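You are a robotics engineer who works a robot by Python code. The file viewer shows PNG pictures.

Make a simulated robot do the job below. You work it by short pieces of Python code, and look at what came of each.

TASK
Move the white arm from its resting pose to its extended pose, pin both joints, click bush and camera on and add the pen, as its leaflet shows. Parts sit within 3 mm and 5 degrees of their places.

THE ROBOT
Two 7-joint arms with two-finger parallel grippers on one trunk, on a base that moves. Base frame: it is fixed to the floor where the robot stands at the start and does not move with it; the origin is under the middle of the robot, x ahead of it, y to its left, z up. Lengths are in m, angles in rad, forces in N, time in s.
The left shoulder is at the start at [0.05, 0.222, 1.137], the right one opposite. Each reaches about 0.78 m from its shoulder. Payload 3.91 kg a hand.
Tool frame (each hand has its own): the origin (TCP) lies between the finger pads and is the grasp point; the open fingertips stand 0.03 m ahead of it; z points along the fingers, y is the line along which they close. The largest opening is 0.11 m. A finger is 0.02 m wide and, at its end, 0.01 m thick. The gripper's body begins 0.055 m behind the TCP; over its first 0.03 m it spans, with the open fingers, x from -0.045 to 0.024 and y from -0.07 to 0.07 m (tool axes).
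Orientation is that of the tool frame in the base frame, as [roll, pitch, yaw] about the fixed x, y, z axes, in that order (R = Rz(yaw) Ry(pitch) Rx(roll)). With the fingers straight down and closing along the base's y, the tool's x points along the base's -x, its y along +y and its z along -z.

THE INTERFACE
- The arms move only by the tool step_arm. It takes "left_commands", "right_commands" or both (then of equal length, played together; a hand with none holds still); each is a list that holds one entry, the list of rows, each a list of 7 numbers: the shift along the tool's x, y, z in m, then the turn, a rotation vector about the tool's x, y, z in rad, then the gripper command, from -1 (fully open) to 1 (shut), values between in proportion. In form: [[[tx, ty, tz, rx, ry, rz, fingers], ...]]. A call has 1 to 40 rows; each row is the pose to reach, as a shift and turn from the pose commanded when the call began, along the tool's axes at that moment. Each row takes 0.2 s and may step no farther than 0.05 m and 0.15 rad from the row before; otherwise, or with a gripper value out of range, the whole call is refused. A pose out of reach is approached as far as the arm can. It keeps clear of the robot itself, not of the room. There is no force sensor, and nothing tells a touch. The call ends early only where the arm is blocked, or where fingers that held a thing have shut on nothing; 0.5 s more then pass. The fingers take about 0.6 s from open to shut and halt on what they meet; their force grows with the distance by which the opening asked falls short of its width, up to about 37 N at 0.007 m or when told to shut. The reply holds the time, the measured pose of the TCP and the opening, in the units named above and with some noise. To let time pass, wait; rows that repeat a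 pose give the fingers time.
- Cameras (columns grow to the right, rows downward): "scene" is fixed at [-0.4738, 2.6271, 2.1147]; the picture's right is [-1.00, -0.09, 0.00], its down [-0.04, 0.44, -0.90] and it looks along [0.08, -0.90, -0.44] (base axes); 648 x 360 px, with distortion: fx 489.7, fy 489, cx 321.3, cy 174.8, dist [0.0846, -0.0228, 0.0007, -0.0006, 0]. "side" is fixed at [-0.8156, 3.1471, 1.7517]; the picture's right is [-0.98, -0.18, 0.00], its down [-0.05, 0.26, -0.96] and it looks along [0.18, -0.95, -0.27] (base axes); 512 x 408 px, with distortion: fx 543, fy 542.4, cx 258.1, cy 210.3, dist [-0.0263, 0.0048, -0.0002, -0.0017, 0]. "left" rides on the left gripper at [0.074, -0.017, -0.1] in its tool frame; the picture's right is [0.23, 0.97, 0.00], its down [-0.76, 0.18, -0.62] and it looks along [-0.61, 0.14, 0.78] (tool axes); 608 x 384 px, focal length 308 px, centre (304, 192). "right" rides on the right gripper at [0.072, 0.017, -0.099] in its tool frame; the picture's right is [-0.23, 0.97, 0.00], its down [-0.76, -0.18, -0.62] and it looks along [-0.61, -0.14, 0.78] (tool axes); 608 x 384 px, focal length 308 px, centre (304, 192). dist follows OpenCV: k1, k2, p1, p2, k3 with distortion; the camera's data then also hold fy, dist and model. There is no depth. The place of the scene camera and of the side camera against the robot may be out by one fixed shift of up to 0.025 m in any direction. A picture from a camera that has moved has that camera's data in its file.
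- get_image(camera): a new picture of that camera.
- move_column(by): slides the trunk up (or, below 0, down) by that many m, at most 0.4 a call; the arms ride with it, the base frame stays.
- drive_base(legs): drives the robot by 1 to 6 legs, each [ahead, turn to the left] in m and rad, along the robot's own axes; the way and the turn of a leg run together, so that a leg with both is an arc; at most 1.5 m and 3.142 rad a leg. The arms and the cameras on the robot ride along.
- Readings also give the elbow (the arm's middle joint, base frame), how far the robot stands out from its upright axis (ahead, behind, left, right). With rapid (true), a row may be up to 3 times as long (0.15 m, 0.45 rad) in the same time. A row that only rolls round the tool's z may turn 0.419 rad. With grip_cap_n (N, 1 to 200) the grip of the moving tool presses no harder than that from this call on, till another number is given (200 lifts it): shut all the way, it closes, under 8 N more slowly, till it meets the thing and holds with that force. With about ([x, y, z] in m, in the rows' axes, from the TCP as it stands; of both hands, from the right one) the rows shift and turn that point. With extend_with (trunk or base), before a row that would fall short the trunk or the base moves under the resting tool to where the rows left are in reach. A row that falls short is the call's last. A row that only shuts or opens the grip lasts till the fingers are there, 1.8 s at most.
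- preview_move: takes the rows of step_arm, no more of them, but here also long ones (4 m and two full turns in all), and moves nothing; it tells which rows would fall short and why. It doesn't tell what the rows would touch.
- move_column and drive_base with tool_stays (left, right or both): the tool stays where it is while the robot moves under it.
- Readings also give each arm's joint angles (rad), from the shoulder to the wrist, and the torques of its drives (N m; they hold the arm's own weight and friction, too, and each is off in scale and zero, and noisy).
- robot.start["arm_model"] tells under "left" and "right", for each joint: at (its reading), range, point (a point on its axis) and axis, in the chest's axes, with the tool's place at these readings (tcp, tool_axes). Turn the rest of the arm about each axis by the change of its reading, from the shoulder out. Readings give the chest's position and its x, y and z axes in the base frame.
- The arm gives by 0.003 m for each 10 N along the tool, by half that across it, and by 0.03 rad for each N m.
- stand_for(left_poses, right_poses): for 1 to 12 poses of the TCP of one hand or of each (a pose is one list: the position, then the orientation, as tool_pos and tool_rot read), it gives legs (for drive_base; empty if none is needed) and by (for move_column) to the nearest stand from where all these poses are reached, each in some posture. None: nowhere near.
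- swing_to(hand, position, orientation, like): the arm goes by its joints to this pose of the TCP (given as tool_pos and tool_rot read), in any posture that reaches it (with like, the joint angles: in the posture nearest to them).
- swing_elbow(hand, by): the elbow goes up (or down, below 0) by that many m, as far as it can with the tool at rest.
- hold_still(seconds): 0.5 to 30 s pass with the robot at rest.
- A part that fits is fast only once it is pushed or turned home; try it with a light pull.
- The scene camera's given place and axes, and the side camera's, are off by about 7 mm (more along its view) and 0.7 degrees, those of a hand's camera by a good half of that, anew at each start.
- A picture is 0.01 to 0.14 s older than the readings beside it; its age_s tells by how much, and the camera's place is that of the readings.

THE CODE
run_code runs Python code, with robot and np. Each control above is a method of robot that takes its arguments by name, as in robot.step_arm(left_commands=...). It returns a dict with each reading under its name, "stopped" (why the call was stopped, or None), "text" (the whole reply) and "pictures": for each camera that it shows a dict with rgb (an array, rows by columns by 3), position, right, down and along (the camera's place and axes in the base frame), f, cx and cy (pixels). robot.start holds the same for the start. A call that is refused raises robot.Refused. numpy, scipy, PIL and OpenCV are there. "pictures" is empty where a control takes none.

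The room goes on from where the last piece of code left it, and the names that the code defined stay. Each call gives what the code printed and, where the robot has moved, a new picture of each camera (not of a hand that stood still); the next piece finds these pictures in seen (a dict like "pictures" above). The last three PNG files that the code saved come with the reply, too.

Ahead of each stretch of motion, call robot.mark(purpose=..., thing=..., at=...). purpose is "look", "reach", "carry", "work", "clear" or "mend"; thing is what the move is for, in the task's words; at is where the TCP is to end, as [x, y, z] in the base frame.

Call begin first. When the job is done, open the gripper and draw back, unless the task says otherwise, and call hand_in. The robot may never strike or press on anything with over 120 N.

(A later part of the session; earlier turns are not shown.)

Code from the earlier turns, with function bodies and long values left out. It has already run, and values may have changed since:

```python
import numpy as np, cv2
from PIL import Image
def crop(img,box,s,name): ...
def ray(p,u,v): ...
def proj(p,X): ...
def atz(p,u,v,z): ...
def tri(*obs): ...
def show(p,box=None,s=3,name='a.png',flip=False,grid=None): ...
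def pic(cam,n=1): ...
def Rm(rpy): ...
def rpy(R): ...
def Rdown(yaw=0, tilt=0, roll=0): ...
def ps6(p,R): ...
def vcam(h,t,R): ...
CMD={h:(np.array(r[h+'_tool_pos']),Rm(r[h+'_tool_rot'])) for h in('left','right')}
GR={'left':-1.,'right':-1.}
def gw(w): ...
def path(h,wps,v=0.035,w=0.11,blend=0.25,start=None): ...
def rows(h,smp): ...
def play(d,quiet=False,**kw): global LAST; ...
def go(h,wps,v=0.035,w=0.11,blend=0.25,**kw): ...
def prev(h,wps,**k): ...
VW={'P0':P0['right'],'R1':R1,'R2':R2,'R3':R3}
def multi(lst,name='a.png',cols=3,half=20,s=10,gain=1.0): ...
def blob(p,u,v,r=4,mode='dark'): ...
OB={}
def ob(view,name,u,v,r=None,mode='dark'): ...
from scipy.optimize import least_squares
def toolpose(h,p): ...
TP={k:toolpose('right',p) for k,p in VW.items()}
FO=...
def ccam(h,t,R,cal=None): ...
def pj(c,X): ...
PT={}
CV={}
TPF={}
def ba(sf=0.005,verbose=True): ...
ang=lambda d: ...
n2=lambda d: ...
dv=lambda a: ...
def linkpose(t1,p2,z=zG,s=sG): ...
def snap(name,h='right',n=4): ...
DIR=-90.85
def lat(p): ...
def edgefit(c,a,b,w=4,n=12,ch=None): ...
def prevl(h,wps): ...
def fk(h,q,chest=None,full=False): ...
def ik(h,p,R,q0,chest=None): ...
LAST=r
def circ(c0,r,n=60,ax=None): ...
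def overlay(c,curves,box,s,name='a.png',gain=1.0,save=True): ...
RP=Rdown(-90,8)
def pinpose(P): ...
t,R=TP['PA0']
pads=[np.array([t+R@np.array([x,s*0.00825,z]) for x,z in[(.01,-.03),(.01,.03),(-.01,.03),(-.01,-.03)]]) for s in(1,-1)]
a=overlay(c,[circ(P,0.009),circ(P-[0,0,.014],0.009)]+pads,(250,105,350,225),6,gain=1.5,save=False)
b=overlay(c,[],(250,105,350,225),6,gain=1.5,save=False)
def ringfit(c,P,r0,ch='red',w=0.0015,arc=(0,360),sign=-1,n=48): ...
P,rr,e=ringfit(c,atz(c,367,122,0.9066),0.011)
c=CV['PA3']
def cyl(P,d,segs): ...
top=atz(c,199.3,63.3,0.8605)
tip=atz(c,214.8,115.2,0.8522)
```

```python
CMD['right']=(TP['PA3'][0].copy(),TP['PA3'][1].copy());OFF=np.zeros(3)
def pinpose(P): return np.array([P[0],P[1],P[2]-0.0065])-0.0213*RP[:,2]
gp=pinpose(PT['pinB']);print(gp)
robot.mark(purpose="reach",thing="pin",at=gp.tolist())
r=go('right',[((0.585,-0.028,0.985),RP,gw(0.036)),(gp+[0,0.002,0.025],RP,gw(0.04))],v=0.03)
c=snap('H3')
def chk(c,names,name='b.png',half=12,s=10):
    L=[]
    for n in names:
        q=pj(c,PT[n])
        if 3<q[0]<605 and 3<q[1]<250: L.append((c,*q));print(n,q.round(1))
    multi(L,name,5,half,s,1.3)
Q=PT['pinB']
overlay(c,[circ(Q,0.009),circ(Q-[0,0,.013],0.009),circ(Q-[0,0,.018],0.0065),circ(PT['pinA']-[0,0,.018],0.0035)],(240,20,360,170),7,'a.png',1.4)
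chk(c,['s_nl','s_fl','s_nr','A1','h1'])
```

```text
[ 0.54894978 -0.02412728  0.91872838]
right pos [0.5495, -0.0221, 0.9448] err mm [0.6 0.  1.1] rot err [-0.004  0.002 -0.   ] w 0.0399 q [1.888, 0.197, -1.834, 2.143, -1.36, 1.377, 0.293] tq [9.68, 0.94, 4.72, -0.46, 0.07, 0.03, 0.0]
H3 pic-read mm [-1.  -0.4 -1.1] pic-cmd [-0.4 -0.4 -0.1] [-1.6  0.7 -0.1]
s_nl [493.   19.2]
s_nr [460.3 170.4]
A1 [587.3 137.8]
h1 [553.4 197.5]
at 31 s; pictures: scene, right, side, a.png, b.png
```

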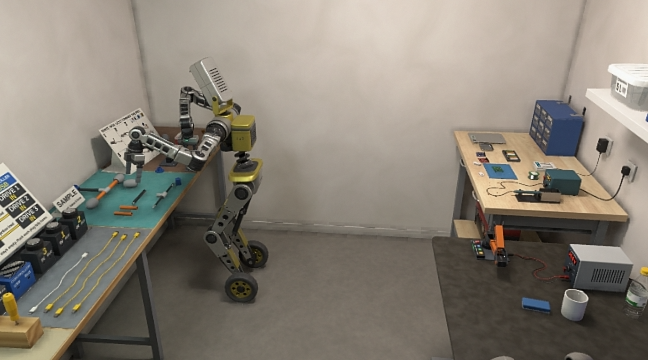

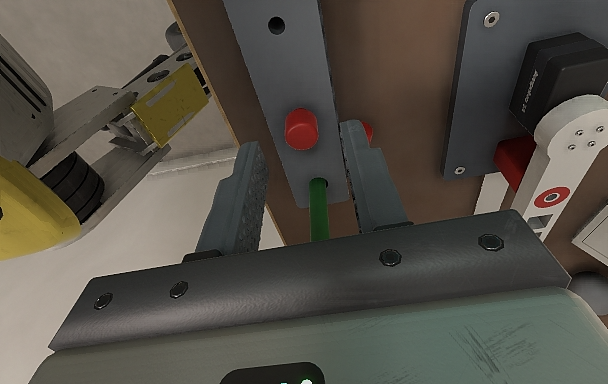

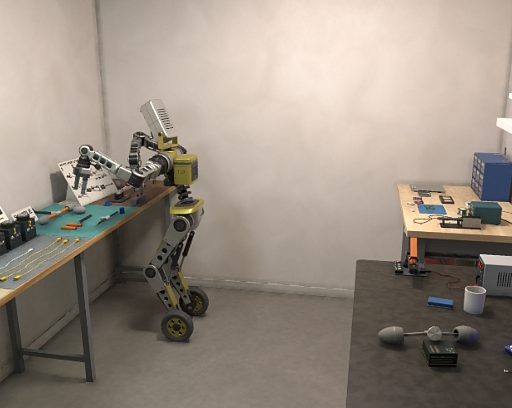

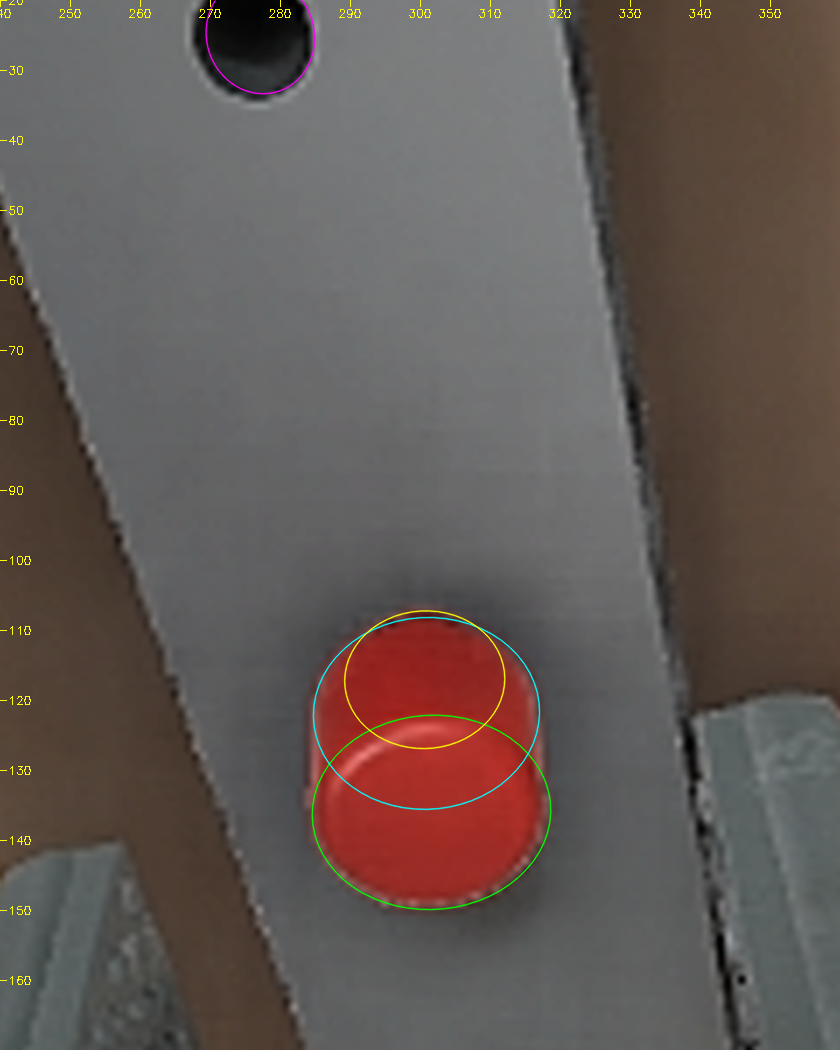

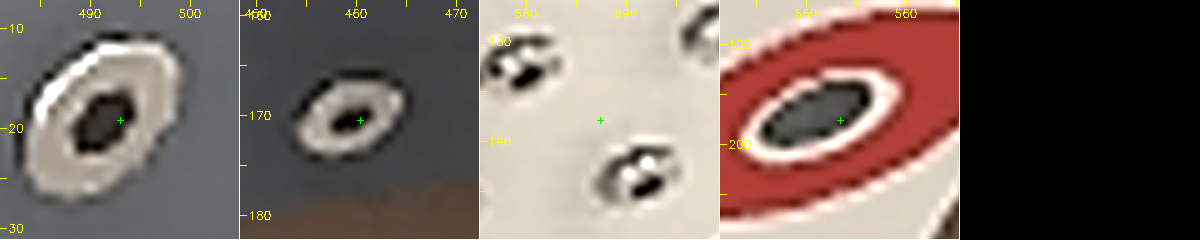

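```python
ob('H3','s_nl',491.3,19.4);ob('H3','s_nr',459.4,170.3);ob('H3','h1',551.2,196.9);ob('H3','pinB',301.1,136.2)
ba(verbose=False)
OFF=TPF['H3'][0]-CMD['right'][0];print('OFF',OFF,PT['pinB'],PT['h1'])
gp=pinpose(PT['pinB']);g=GR['right']
sm=path('right',[(gp-OFF,RP,g)],v=0.012)+[(gp-OFF,RP,g),(gp-OFF,RP,1.)]
r=play({'right':sm},grip_cap_n=15)
c0=snap('PB0')
H1=PT['h1'].copy()
robot.mark(purpose="carry",thing="pin",at=pinpose(H1+[0,0,0.018]).tolist())
r=go('right',[(gp-OFF+[0,0,0.02],RP,1.)],v=0.008)
c1=snap('PB1')
ims=[overlay(c,[circ(PT['pinB']+d,0.009),circ(PT['pinB']+d-[0,0,.013],0.009)],(250,90,350,200),6,gain=1.5,save=False) for c,d in((c0,np.zeros(3)),(c1,np.array([0,0,.02])))]
Image.fromarray(np.hstack(ims)).save('a.png')
```

```text
cost 32.0 n 110 cal [ 6.6  2.3 -5.6 -3.9 -0.2  6.3  0.  -0.3 -0.1] sd [0.5 0.3 1.1 2.1 2.  1.6 3.3 0.2 1. ]
  res H1 pinB [-0.   0.9]
OFF [ 0.00037505 -0.00001989  0.00097945] [ 0.54891072 -0.02704784  0.90402164] [ 0.69715921 -0.11448692  0.9068956 ]
right pos [0.5492, -0.0245, 0.919] err mm [ 0.7 -0.4  1.4] rot err [0.006 0.001 0.001] w 0.0168 q [1.838, 0.19, -1.892, 2.15, -1.443, 1.335, 0.318] tq [9.05, 0.13, 4.07, -0.4, 0.1, -0.02, 0.01]
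PB0 pic-read mm [ 1.6  1.  -1.2] pic-cmd [2.3 0.6 0.2] [ 5.9 -2.2  2.6]
right pos [0.5486, -0.0233, 0.9378] err mm [0.1 0.8 0.2] rot err [0.003 0.001 0.001] w 0.0168 q [1.871, 0.202, -1.847, 2.155, -1.389, 1.367, 0.304] tq [10.6, 1.13, 4.79, -0.07, 0.17, 0.12, -0.07]
PB1 pic-read mm [ 0.8 -0.3 -0.5] pic-cmd [ 0.9  0.4 -0.3] [ 3.1 -2.   2. ]
at 35 s; pictures: scene, right, side, a.png
```

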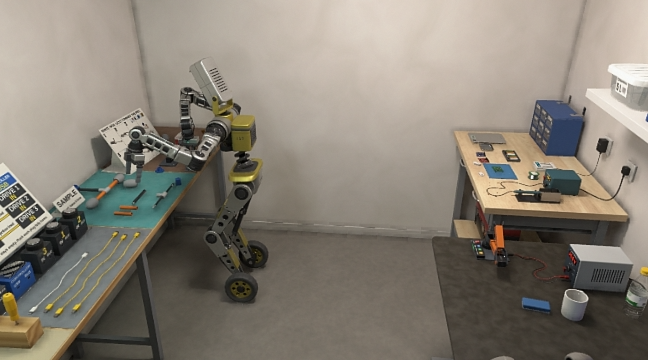

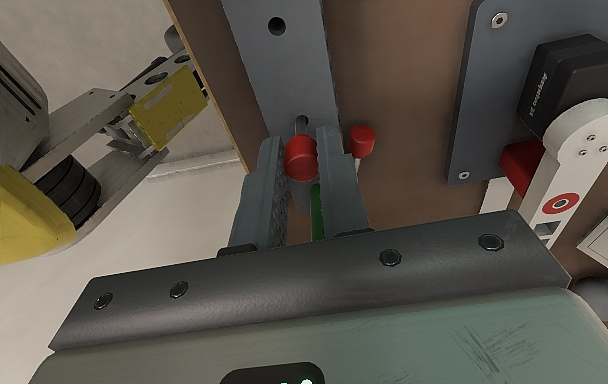

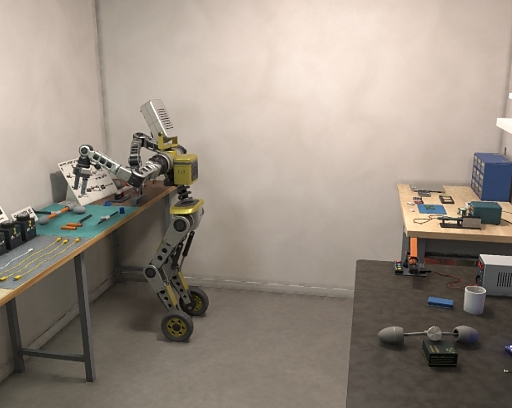

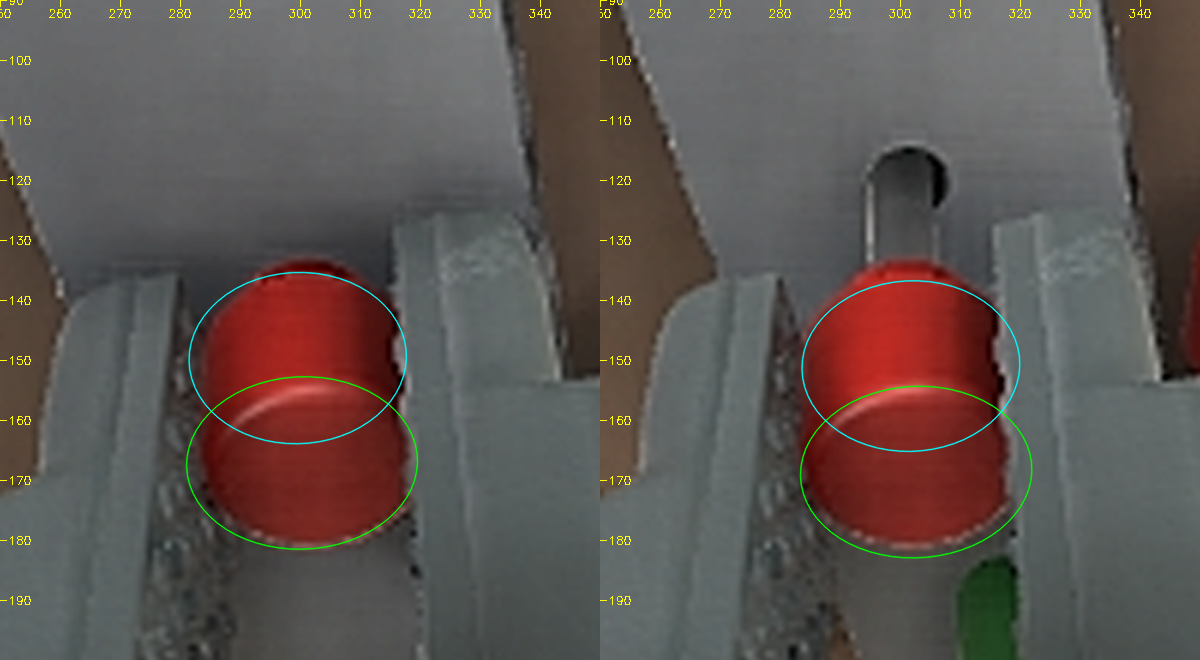

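```python
OFF=np.array([0.0005,0.0002,0.0005])
p0=CMD['right'][0]
hov=pinpose(H1+[0,0,0.050+0.006])-OFF
sm=[(p0+[0,0,d],RP,1.) for d in(0.005,0.012,0.02,0.028)]
sm+=path('right',[(p0+[0.004,0,0.05],RP,1.),(hov+[-0.02,0.014,0.014],RP,1.),(hov,RP,1.)],v=0.022,start=(sm[-1][0],RP))
r=play({'right':sm})
c=snap('PB2')
t,R=TP['PB2']
pinT=RP.T@(PT['pinB']-gp); pinD=RP.T@np.array([0,0,-1.])
SEG=[(0,.009),(.013,.009),(.018,.0065),(.045,.003),(.05,.0015)]
a=overlay(c,[circ(H1,0.0103),circ(H1,0.0035)]+cyl(t+R@pinT,R@pinD,SEG),(265,85,335,190),8,gain=1.2,save=False)
b=overlay(c,[],(265,85,335,190),8,gain=1.2,save=False)
Image.fromarray(np.hstack([a,b])).save('a.png')
chk(c,['s_fr','s_nr','A1','BR','pen'])
```

```text
right pos [0.6956, -0.1126, 0.9773] err mm [-1.1 -0.9  0.3] rot err [-0.005  0.     0.   ] w 0.0168 q [1.88, 0.503, -1.852, 1.815, -1.381, 1.522, -0.312] tq [11.72, 0.34, 5.2, -0.54, -0.07, 0.01, -0.06]
PB2 pic-read mm [ 2.2 -0.7 -0.7] pic-cmd [ 1.1 -1.6 -0.3] [-2.9 -1.8  0.6]
s_fr [353.6  69.1]
s_nr [251.1  91.7]
A1 [276.2   8.9]
BR [431.1 190.4]
at 39 s; pictures: scene, right, side, a.png, b.png
```

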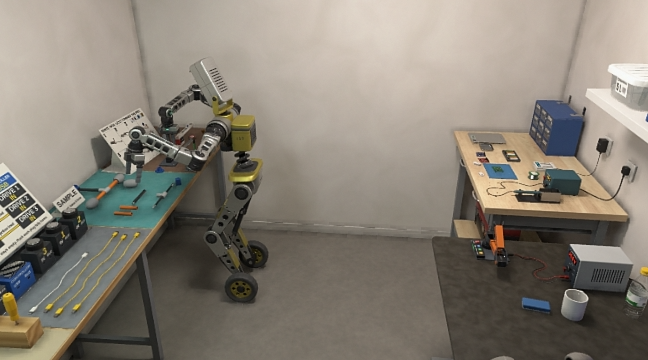

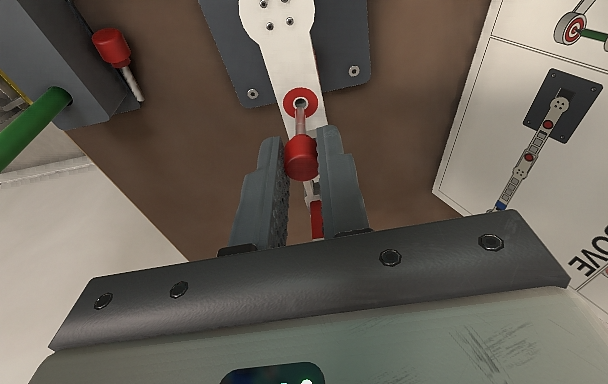

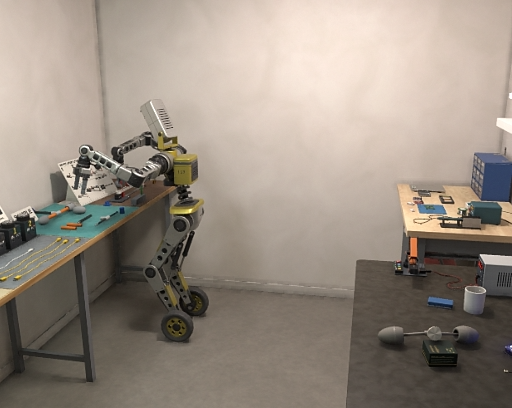

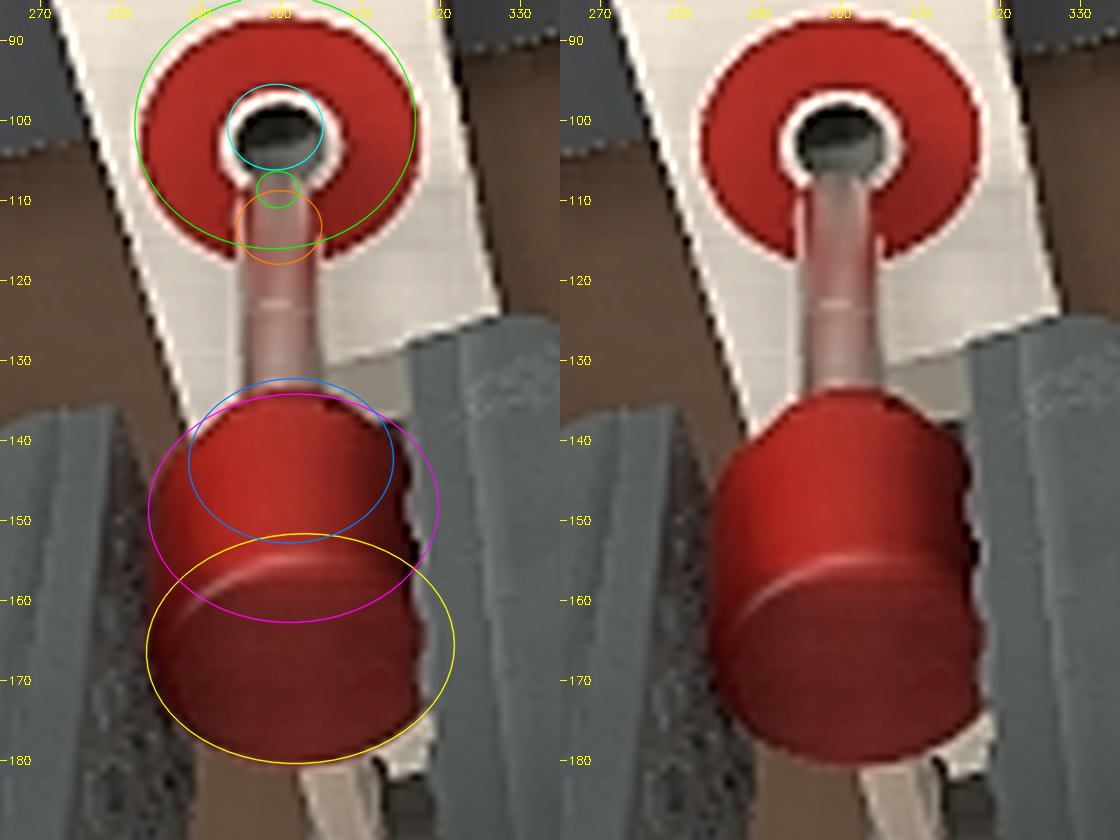

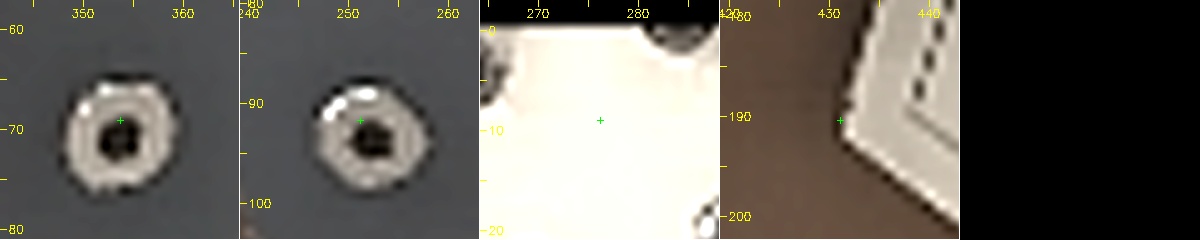

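```python
P,rr,e=ringfit(c,atz(c,300,103,H1[2]),0.0103,arc=(-65,245));print(P,rr,e);OB[('PB2','h1')]=tuple(pj(c,P))
ob('PB2','s_fr',353.5,70.8);ob('PB2','s_nr',252.3,93.6);ob('PB2','BR',431,192)
ba(verbose=False)
t,R=TPF['PB2'];H1=PT['h1'].copy()
top=t+R@pinT; tip=top+0.05*(R@pinD)
print('OFF',t-CMD['right'][0],'H1',H1,'tip-hole mm',((tip-H1)*1000).round(1),'top-hole',((top-H1)*1000).round(1))
```

```text
[ 0.69717773 -0.11611149  0.9068956 ] 0.01037044133109219 0.07300242426218612
cost 33.9 n 118 cal [ 6.7  2.4 -5.7 -4.  -0.8  6.6  0.4 -0.3 -0.1] sd [0.5 0.3 1.1 2.  2.  1.6 3.3 0.2 1. ]
  res H1 pinB [-0.   0.9]
OFF [ 0.00009204 -0.00046853 -0.0003157 ] H1 [ 0.69722775 -0.11511678  0.90676604] tip-hole mm [-0.4 -0.3  5.3] top-hole [-0.5 -0.1 55.3]
at 39 s; pictures: none, as the robot has not moved
```

```python
p0=CMD['right'][0]+[0.0004,0.0003,0]
robot.mark(purpose="carry",thing="pin",at=(p0-[0,0,0.0373]).tolist())
r=play({'right':[(p0-[0,0,d/1000],RP,1.) for d in(2,5,8,11,15,19,23,26)]})
c=snap('PB3')
Image.fromarray(np.hstack([overlay(x,[],(265,85,335,190),8,gain=1.2,save=False) for x in(CV['PB2'],c)])).save('a.png')
```

```text
right pos [0.6968, -0.1103, 0.9524] err mm [-0.3  1.1  1.4] rot err [-0.005  0.     0.   ] w 0.0168 q [1.833, 0.494, -1.88, 1.817, -1.429, 1.48, -0.298] tq [12.27, -0.29, 5.13, -0.71, 0.07, 0.09, -0.01]
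PB3 pic-read mm [ 0.9 -0.9 -2.6] pic-cmd [ 0.7  0.2 -1.2] [-3.1 -2.2  0.5]
at 41 s; pictures: scene, right, side, a.png
```

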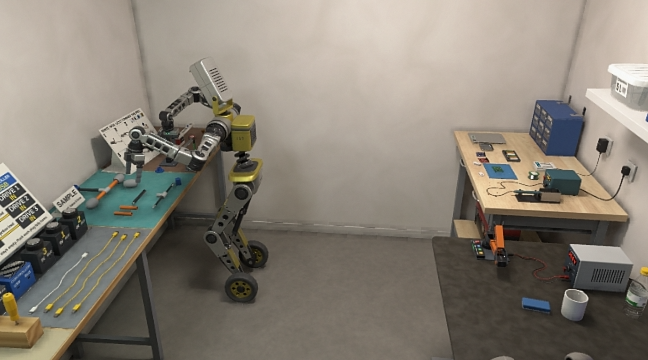

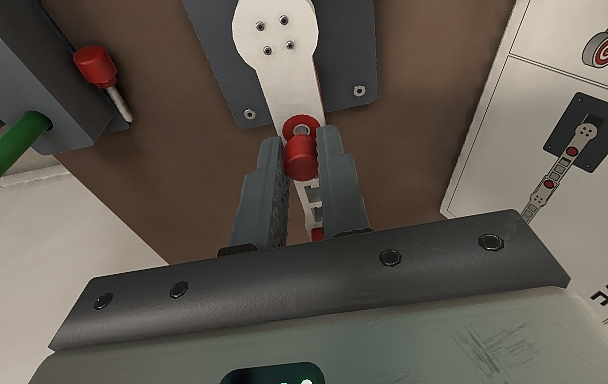

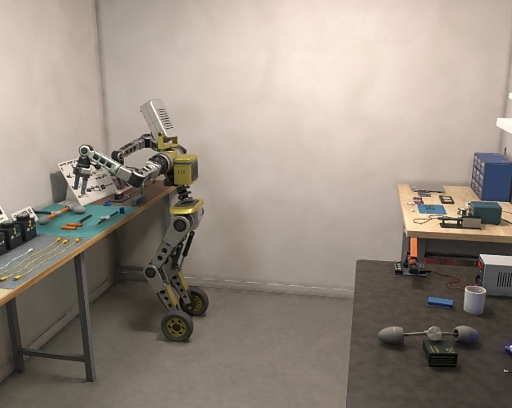

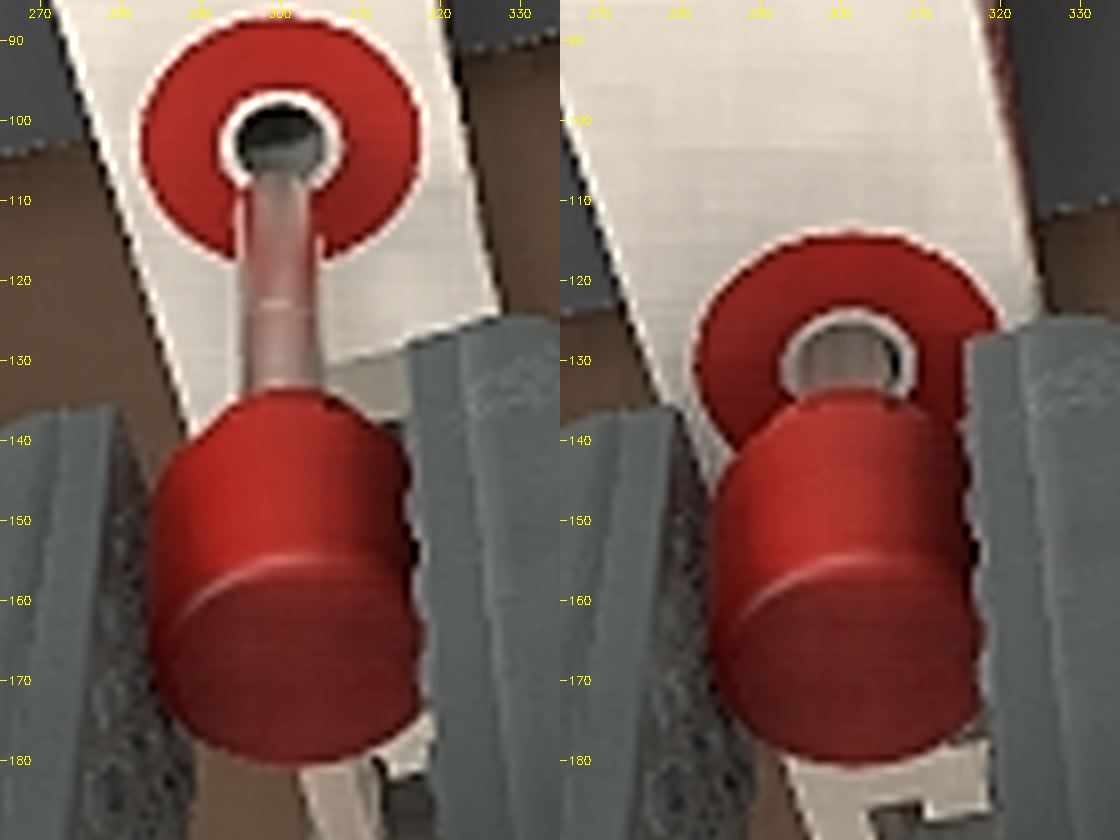

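```python
def force(r,r0):
    q=np.array(r['right_joint angles']);P,_=fk('right',q)
    J=np.stack([(fk('right',q+1e-4*np.eye(7)[i])[0]-P)/1e-4 for i in range(7)],0)
    dt=np.array(r['right_joint torques'])-r0['right_joint torques'];W=1/np.array([.45,.45,.25,.25,.08,.08,.08])
    return np.linalg.lstsq(J*W[:,None],dt*W,rcond=None)[0].round(1)   # force the hand exerts
r0=r
p0=CMD['right'][0]+[0.0003,0,0]
robot.mark(purpose="work",thing="pin",at=(p0-[0,0,0.0113]).tolist())
r=play({'right':[(p0-[0,0,d/1000],RP,1.) for d in(3,6.5,9.5,12,13.7)]})
print('F',force(r,r0))
c=snap('PB4')
overlay(c,[circ(H1+[0,0,.018],.009),circ(H1,.0103)],(265,95,335,200),8,'a.png',gain=1.2)
Image.fromarray(np.hstack([overlay(CV['PB3'],[],(45,20,150,160),6,gain=1.7,save=False),overlay(CV['PB1'],[],(325,85,430,225),6,gain=1.7,save=False)])).save('b.png')
```

```text
right pos [0.6971, -0.1116, 0.9402] err mm [-0.3 -0.2  2.9] rot err [-0.005 -0.002  0.   ] w 0.0168 q [1.812, 0.49, -1.888, 1.815, -1.452, 1.464, -0.293] tq [9.34, -0.88, 3.84, -0.71, -0.05, -0.39, -0.03]
F [ 1.3  1.4 -7.2]
PB4 pic-read mm [-0.   0.7  0.4] pic-cmd [-0.3  0.6  3.3] [-1.2 -2.6 -0.4]
at 42 s; pictures: scene, right, side, a.png, b.png
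```

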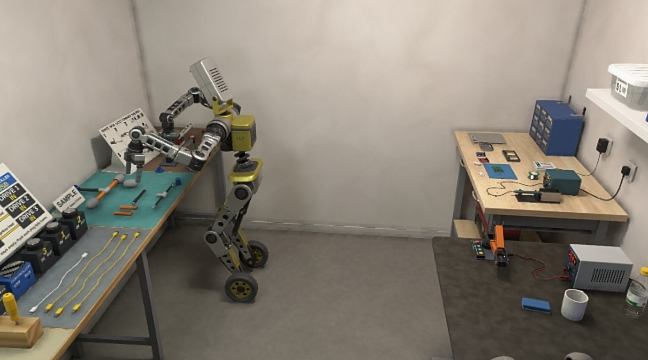

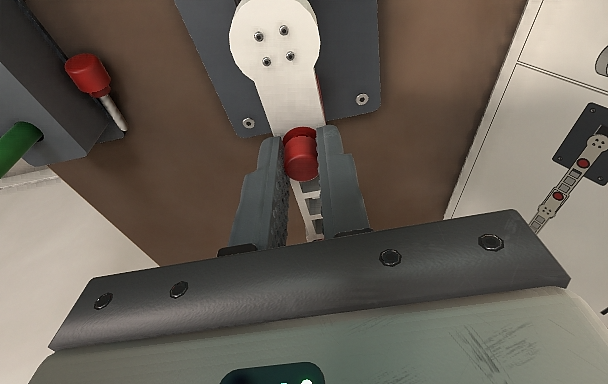

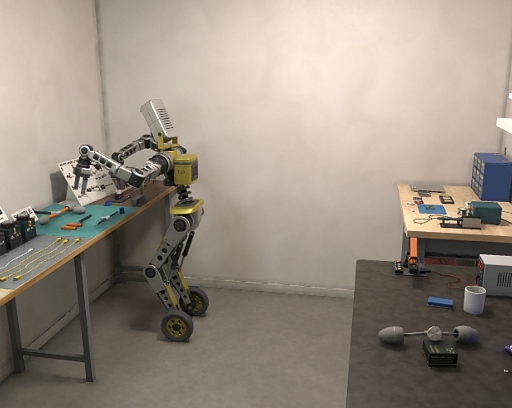

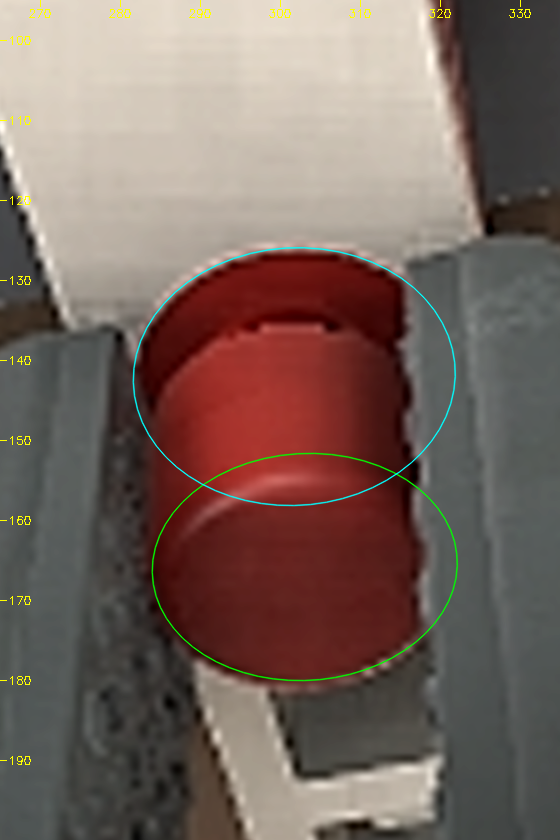

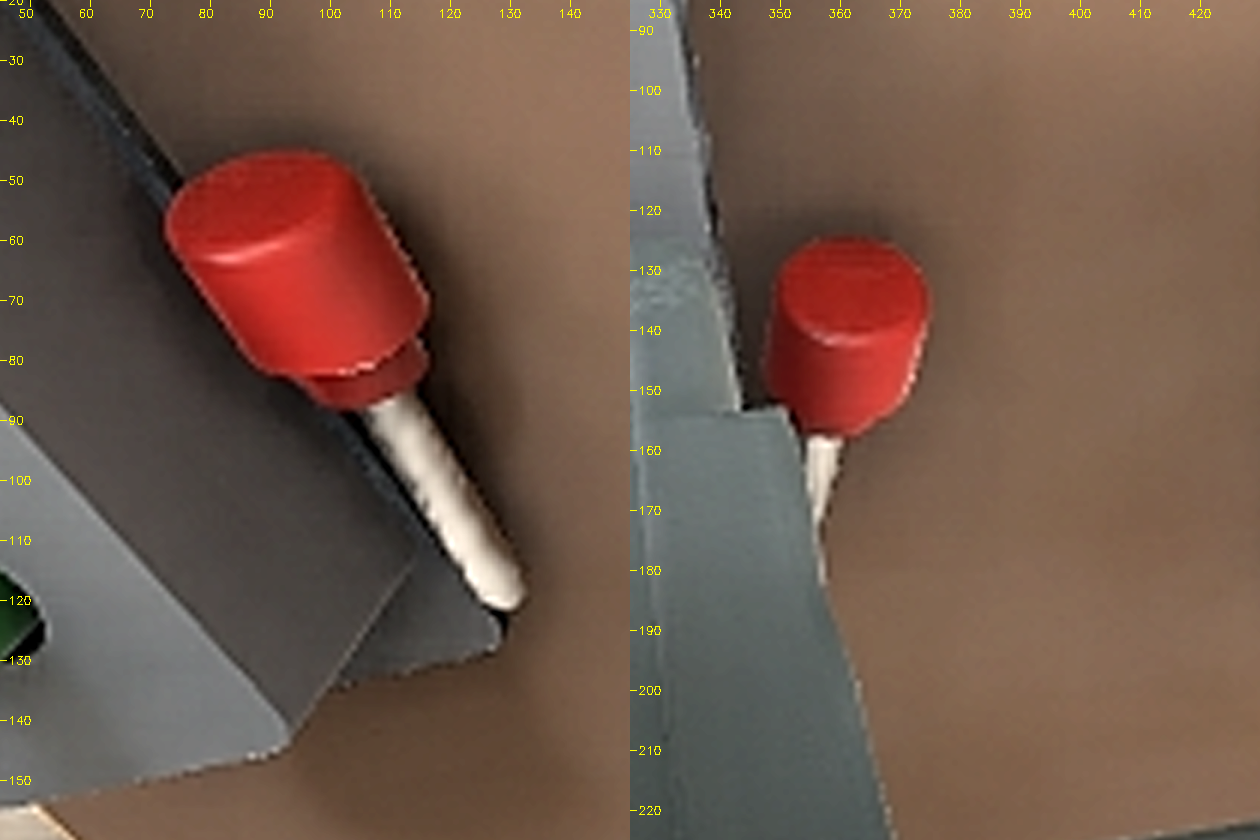

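```python
def autoscrews(v,names=('s_nl','s_fl','s_nr','s_fr'),skip=()):
    c=CV[v];out=[]
    for n in names:
        q=pj(c,PT[n])
        if n not in skip and 8<q[0]<600 and 8<q[1]<215:
            dep=(PT[n]-c['position'])@c['along'];rr=0.0036*c['f']/dep
            u=blob(c,*q,rr*1.6,'bright');u=blob(c,*u,rr*.75,'dark')
            if np.linalg.norm(np.array(u)-q)<4: OB[(v,n)]=u;out.append((c,*u))
    return out
L=sum([autoscrews(v) for v in('PB1','PB3','PB4')],[])
for v in('PB3','PB4'):
    c=CV[v];q=np.mean([blob(c,*pj(c,PT['A1']+0.007*dv(DIR+45+90*i)),8) for i in range(4)],0);OB[(v,'A1')]=tuple(q+[0,-.4]);L.append((c,*q))
ob('PB3','rk_fr',93.5,144.5)
ob('PA3','d_top',199.5,63.5);ob('PB3','d_top',88.6,54.2);ob('PB1','d_top',362.3,133.2)
ob('PA3','d_tip',214.6,114.8);ob('PB3','d_tip',129,119)
ob('PA3','fl_c',215.5,121.5);ob('PB3','fl_c',130.5,127.5)
multi(L,'b.png',6,12,8)
ba(verbose=False)
for k in('d_top','d_tip','fl_c','rk_fr','A1','h1'):print(k,PT[k].round(4))
d=PT['d_tip']-PT['d_top'];print(np.linalg.norm(d),ang(d),np.degrees(np.arcsin(d[2]/np.linalg.norm(d))))
ims=[]
for v in('PA3','PB1','PB2','PB4'):
    q=pj(CV[v],PT['d_top']+d*.35);ims.append(overlay(CV[v],cyl(PT['d_top'],d,SEG),(int(q[0])-40,int(q[1])-45,int(q[0])+40,int(q[1])+45),6,gain=1.6,save=False))
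Image.fromarray(np.vstack([np.hstack(ims[:2]),np.hstack(ims[2:])])).save('a.png')
```

```text
cost 36.2 n 141 cal [ 6.6  2.5 -5.7 -4.1 -1.1  6.9  0.2 -0.3 -0.2] sd [0.5 0.3 1.1 1.9 1.9 1.5 3.2 0.2 1. ]
  res H1 pinB [-0.  1.]
d_top [ 0.5839 -0.065   0.8584]
d_tip [ 0.5719 -0.1137  0.8494]
fl_c [ 0.5712 -0.1183  0.8531]
rk_fr [ 0.5669 -0.1061  0.8864]
A1 [ 0.6982 -0.065   0.9073]
h1 [ 0.6973 -0.115   0.9068]
0.050899730031642706 -103.90293383796153 -10.164834266530582
at 42 s; pictures: b.png, a.png
```

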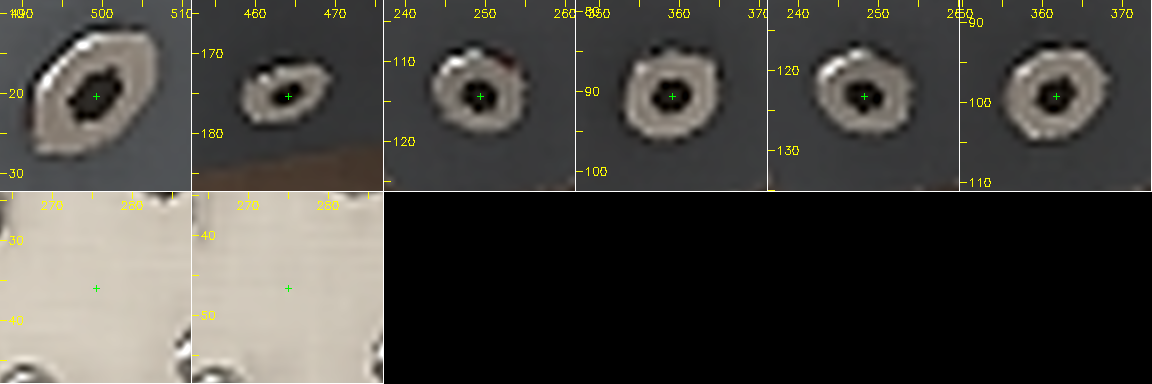

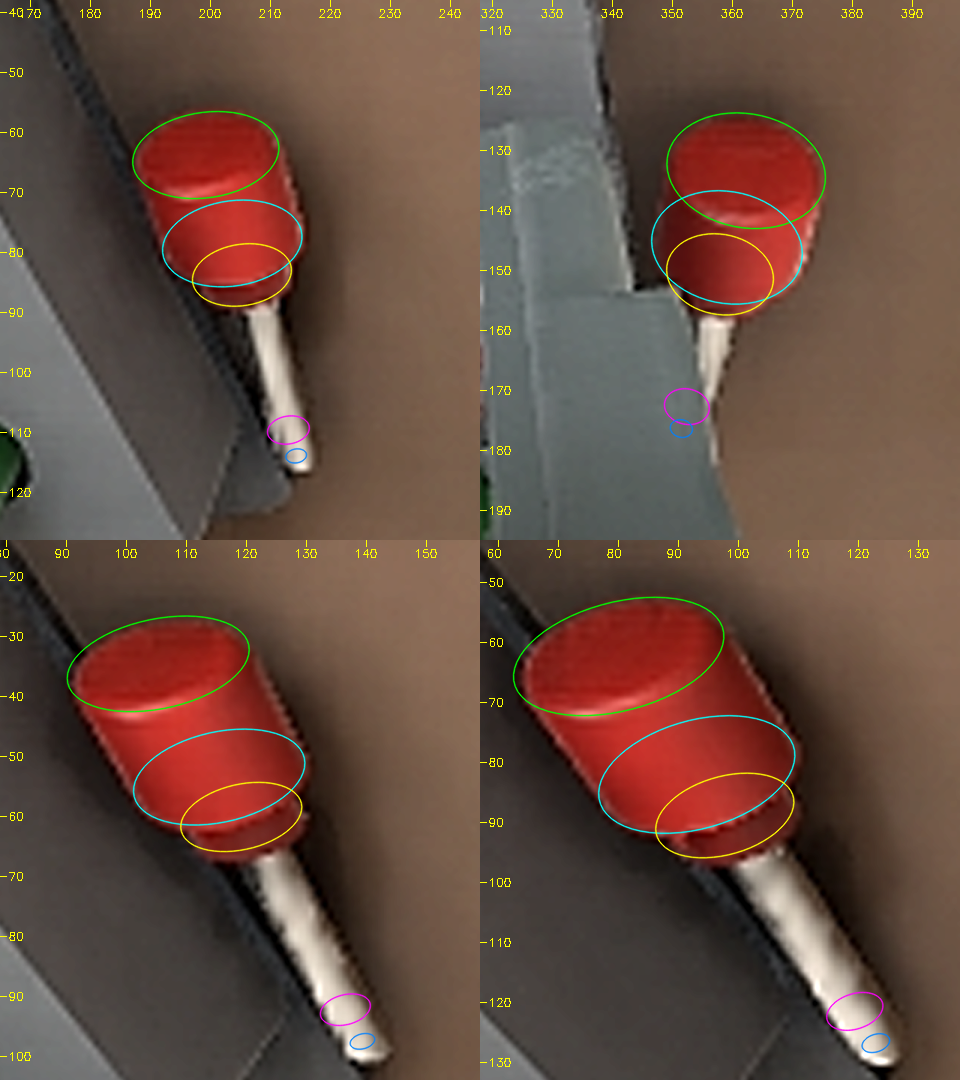

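```python
RL=Rdown(-125,27);WO=0.027;g=gw(WO)
cornerT=np.array([-0.0097,-WO/2,0.03])
def cpose(k,R=RL): return np.array(k)-R@cornerT
K0=np.array([0.583,-0.0607,0.8605]);s0=cpose(K0);hov=s0-0.022*RL[:,2]+[0.004,0,0.004];print(s0,hov)
p0=CMD['right'][0]
GR['right']=g
sm=[(p0+[0,0,0.002],RP,1.),(p0+[0,0,0.002],RP,g)]+path('right',[(p0+[0,0,0.045],RP,g)],v=0.025,start=(p0+[0,0,0.002],RP))[:-1]
sm+=path('right',[((0.665,-0.07,0.985),Rdown(-108,18),g),(hov+[0.012,0.01,0.035],RL,g),(hov,RL,g)],v=0.025,start=(sm[-1][0],RP))
pr=robot.preview_move(right_commands=[rows('right',sm+[(s0,RL,g)])]);print(pr['text'])
def boxdist(t,R,X,lo,hi):
    x=(np.atleast_2d(X)-t)@R;return np.linalg.norm(np.maximum(0,np.maximum(np.array(lo)-x,x-np.array(hi))),axis=1).min()
penpts=np.linspace([0.549,-0.082,0.886],PT['pen'],12)
def clear(t,R,X,w=0.03):
    return min(boxdist(t,R,X,(-.045,-.07,-.085),(.024,.07,-.055)),boxdist(t,R,X,(-.05,-.06,-.25),(.05,.06,-.085)),boxdist(t,R,X,(.03,-.005,-.14),(.1,.045,-.08)),boxdist(t,R,X,(-.01,-w/2-.017,-.06),(.01,w/2+.017,.03)))
pinBtop=circ(H1+[0,0,.018],.009,12)
for p,R,_ in sm[3:]+[(s0,RL,g),(cpose((0.601,-0.076,0.8605)),RL,g)]:
    print(p.round(3),'pen',round(clear(p,R,penpts)-.005,3),'pin',round(clear(p,R,pinBtop),3),'hub',round(clear(p,R,circ(PT['A1'],.02,12)),3))
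```

```text
[ 0.60682779 -0.05020693  0.88282649] [ 0.61655655 -0.04202541  0.90642863]
every row is in reach
[ 0.697 -0.111  0.972] pen 0.083 pin 0.016 hub 0.04
[ 0.694 -0.107  0.974] pen 0.081 pin 0.018 hub 0.039
[ 0.686 -0.097  0.977] pen 0.077 pin 0.022 hub 0.039
[ 0.677 -0.085  0.98 ] pen 0.072 pin 0.028 hub 0.041
[ 0.667 -0.074  0.981] pen 0.066 pin 0.03 hub 0.042
[ 0.657 -0.062  0.974] pen 0.061 pin 0.032 hub 0.035
[ 0.646 -0.05   0.962] pen 0.06 pin 0.039 hub 0.024
[ 0.635 -0.039  0.949] pen 0.059 pin 0.054 hub 0.022
[ 0.625 -0.035  0.932] pen 0.055 pin 0.064 hub 0.028
[ 0.619 -0.04   0.914] pen 0.048 pin 0.059 hub 0.03
[ 0.617 -0.042  0.906] pen 0.044 pin 0.053 hub 0.03
[ 0.607 -0.05   0.883] pen 0.039 pin 0.037 hub 0.014
[ 0.625 -0.066  0.883] pen 0.039 pin 0.018 hub 0.014
at 42 s; pictures: scene, side
```

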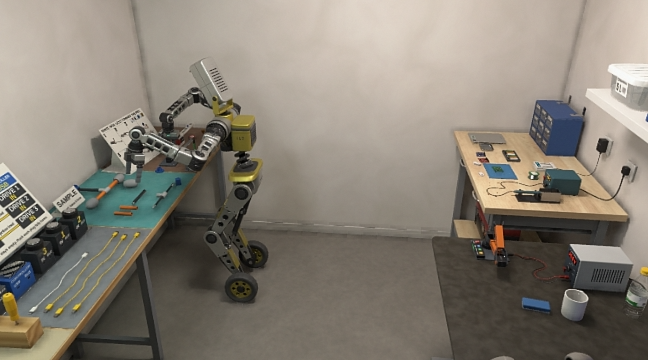

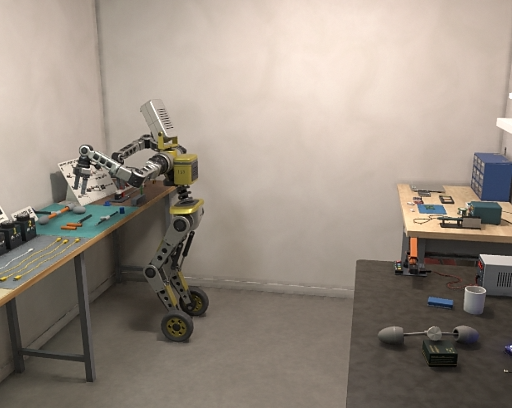

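```python
robot.mark(purpose="clear",thing="pin",at=(p0+[0,0,0.03]).tolist())
r=play({'right':[(p0+[0,0,0.002],RP,g),(p0+[0,0,0.002],RP,g),(p0+[0,0,0.006],RP,g),(p0+[0,0,0.018],RP,g),(p0+[0,0,0.032],RP,g)]})
robot.mark(purpose="mend",thing="pin",at=s0.tolist())
r=play({'right':sm[4:]})
c=snap('D1')
d=PT['d_tip']-PT['d_top']
overlay(c,cyl(PT['d_top'],d,SEG)+[K0],(230,90,370,230),7,'a.png',1.5)
```

```text
right pos [0.6968, -0.1113, 0.9693] err mm [-0.6  0.1  0. ] rot err [-0.004 -0.004 -0.   ] w 0.0266 q [1.873, 0.496, -1.868, 1.817, -1.391, 1.501, -0.307] tq [11.75, -0.44, 5.36, -0.85, 0.04, 0.15, -0.07]
right pos [0.6153, -0.0411, 0.9074] err mm [-1.3  0.9  1. ] rot err [-0.007  0.003  0.004] w 0.0266 q [1.766, 0.099, -1.99, 1.665, -1.168, 1.581, 0.48] tq [12.7, 0.59, 4.5, -0.11, 0.27, 0.28, -0.05]
D1 pic-read mm [ 2.4 -1.4 -0.3] pic-cmd [ 1.2 -0.5  0.7] [-6.4  0.4  2.2]
at 45 s; pictures: scene, right, side, a.png
```

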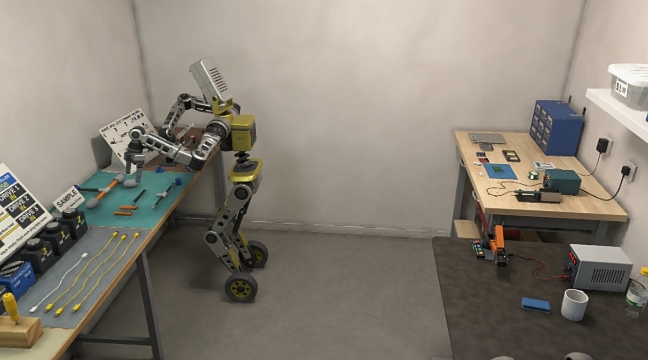

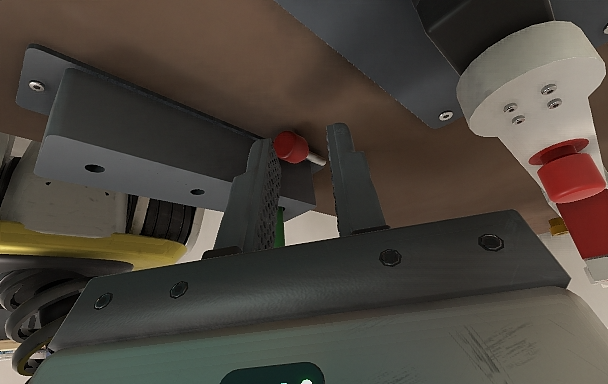

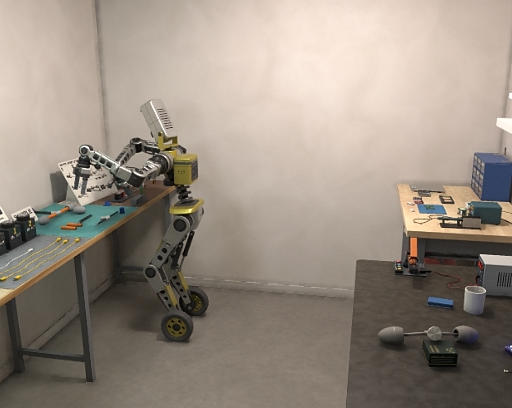

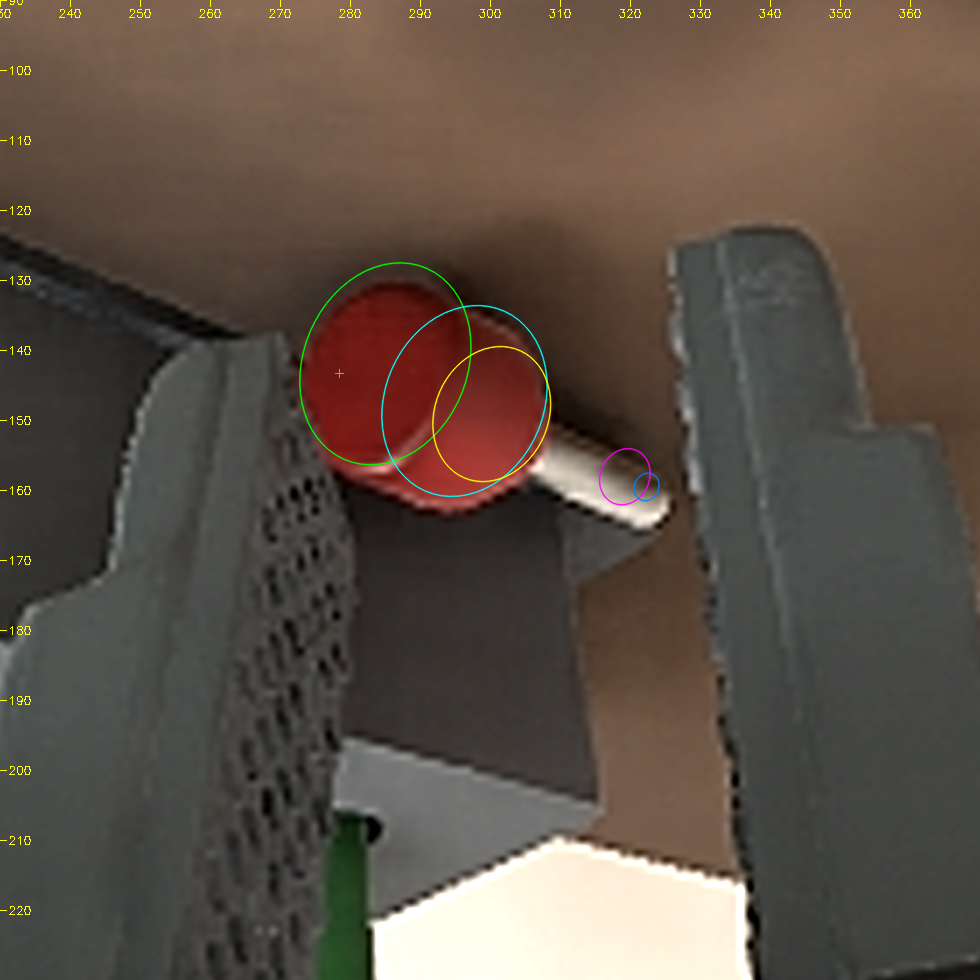

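```python
L=autoscrews('D1',('s_nr',))
ob('D1','d_top',284.6,143.4);ob('D1','d_tip',323.2,162);ob('D1','rk_fr',316.2,205.7)
ob('PB3','d_tip',129.5,119.5);ob('PB4','d_tip',124,128.2);ob('PB4','d_top',80.5,63.5)
ob('D1','A1',*np.mean([(548.5,90.5),(510.5,108.5),(554.5,103.5),(518,120.5)],0))
ob('D1','rhA',94.5,168,None);ob('H3','rhA',276.3,25.5);ob('D1','rs',36,86.5);ob('H2','rs',288,42.5)
multi([(VW[k[0]],*v) for k,v in OB.items() if k[0]=='D1' or k[1] in('rhA','rs')],'b.png',5,14,8,1.5)
ba(verbose=False)
for k in('d_top','d_tip','fl_c','rk_fr','rhA','rs','A1','h1'):print(k,PT[k].round(4))
d=PT['d_tip']-PT['d_top'];print(np.linalg.norm(d),ang(d),np.degrees(np.arcsin(d[2]/np.linalg.norm(d))))
print('OFF',TPF['D1'][0]-CMD['right'][0])
overlay(CV['D1'],[circ(H1,.0103),circ(H1,.0065),circ(H1+[0,0,.005],.009),circ(H1+[0,0,.018],.009)],(510,120,608,215),9,'a.png',1.2)
```

```text
cost 60.6 n 157 cal [ 6.9  2.3 -6.1 -4.3  0.3  7.5  1.  -0.3 -0.4] sd [0.4 0.3 1.  1.9 1.7 1.5 2.8 0.2 0.9]
  res H1 pinB [-0.  1.]
  res D1 s_nr [0.7 2.7]
d_top [ 0.584  -0.0652  0.8589]
d_tip [ 0.5734 -0.1131  0.8516]
fl_c [ 0.5714 -0.1184  0.8534]
rk_fr [ 0.5666 -0.1064  0.886 ]
rhA [0.5499 0.0227 0.8856]
rs [0.5508 0.0496 0.8527]
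A1 [ 0.6981 -0.0647  0.9084]
h1 [ 0.6973 -0.1149  0.9073]
0.04953872567937266 -102.5859599704304 -8.43553132843481
OFF [0.00076189 0.00015591 0.00034206]
at 45 s; pictures: b.png, a.png
```

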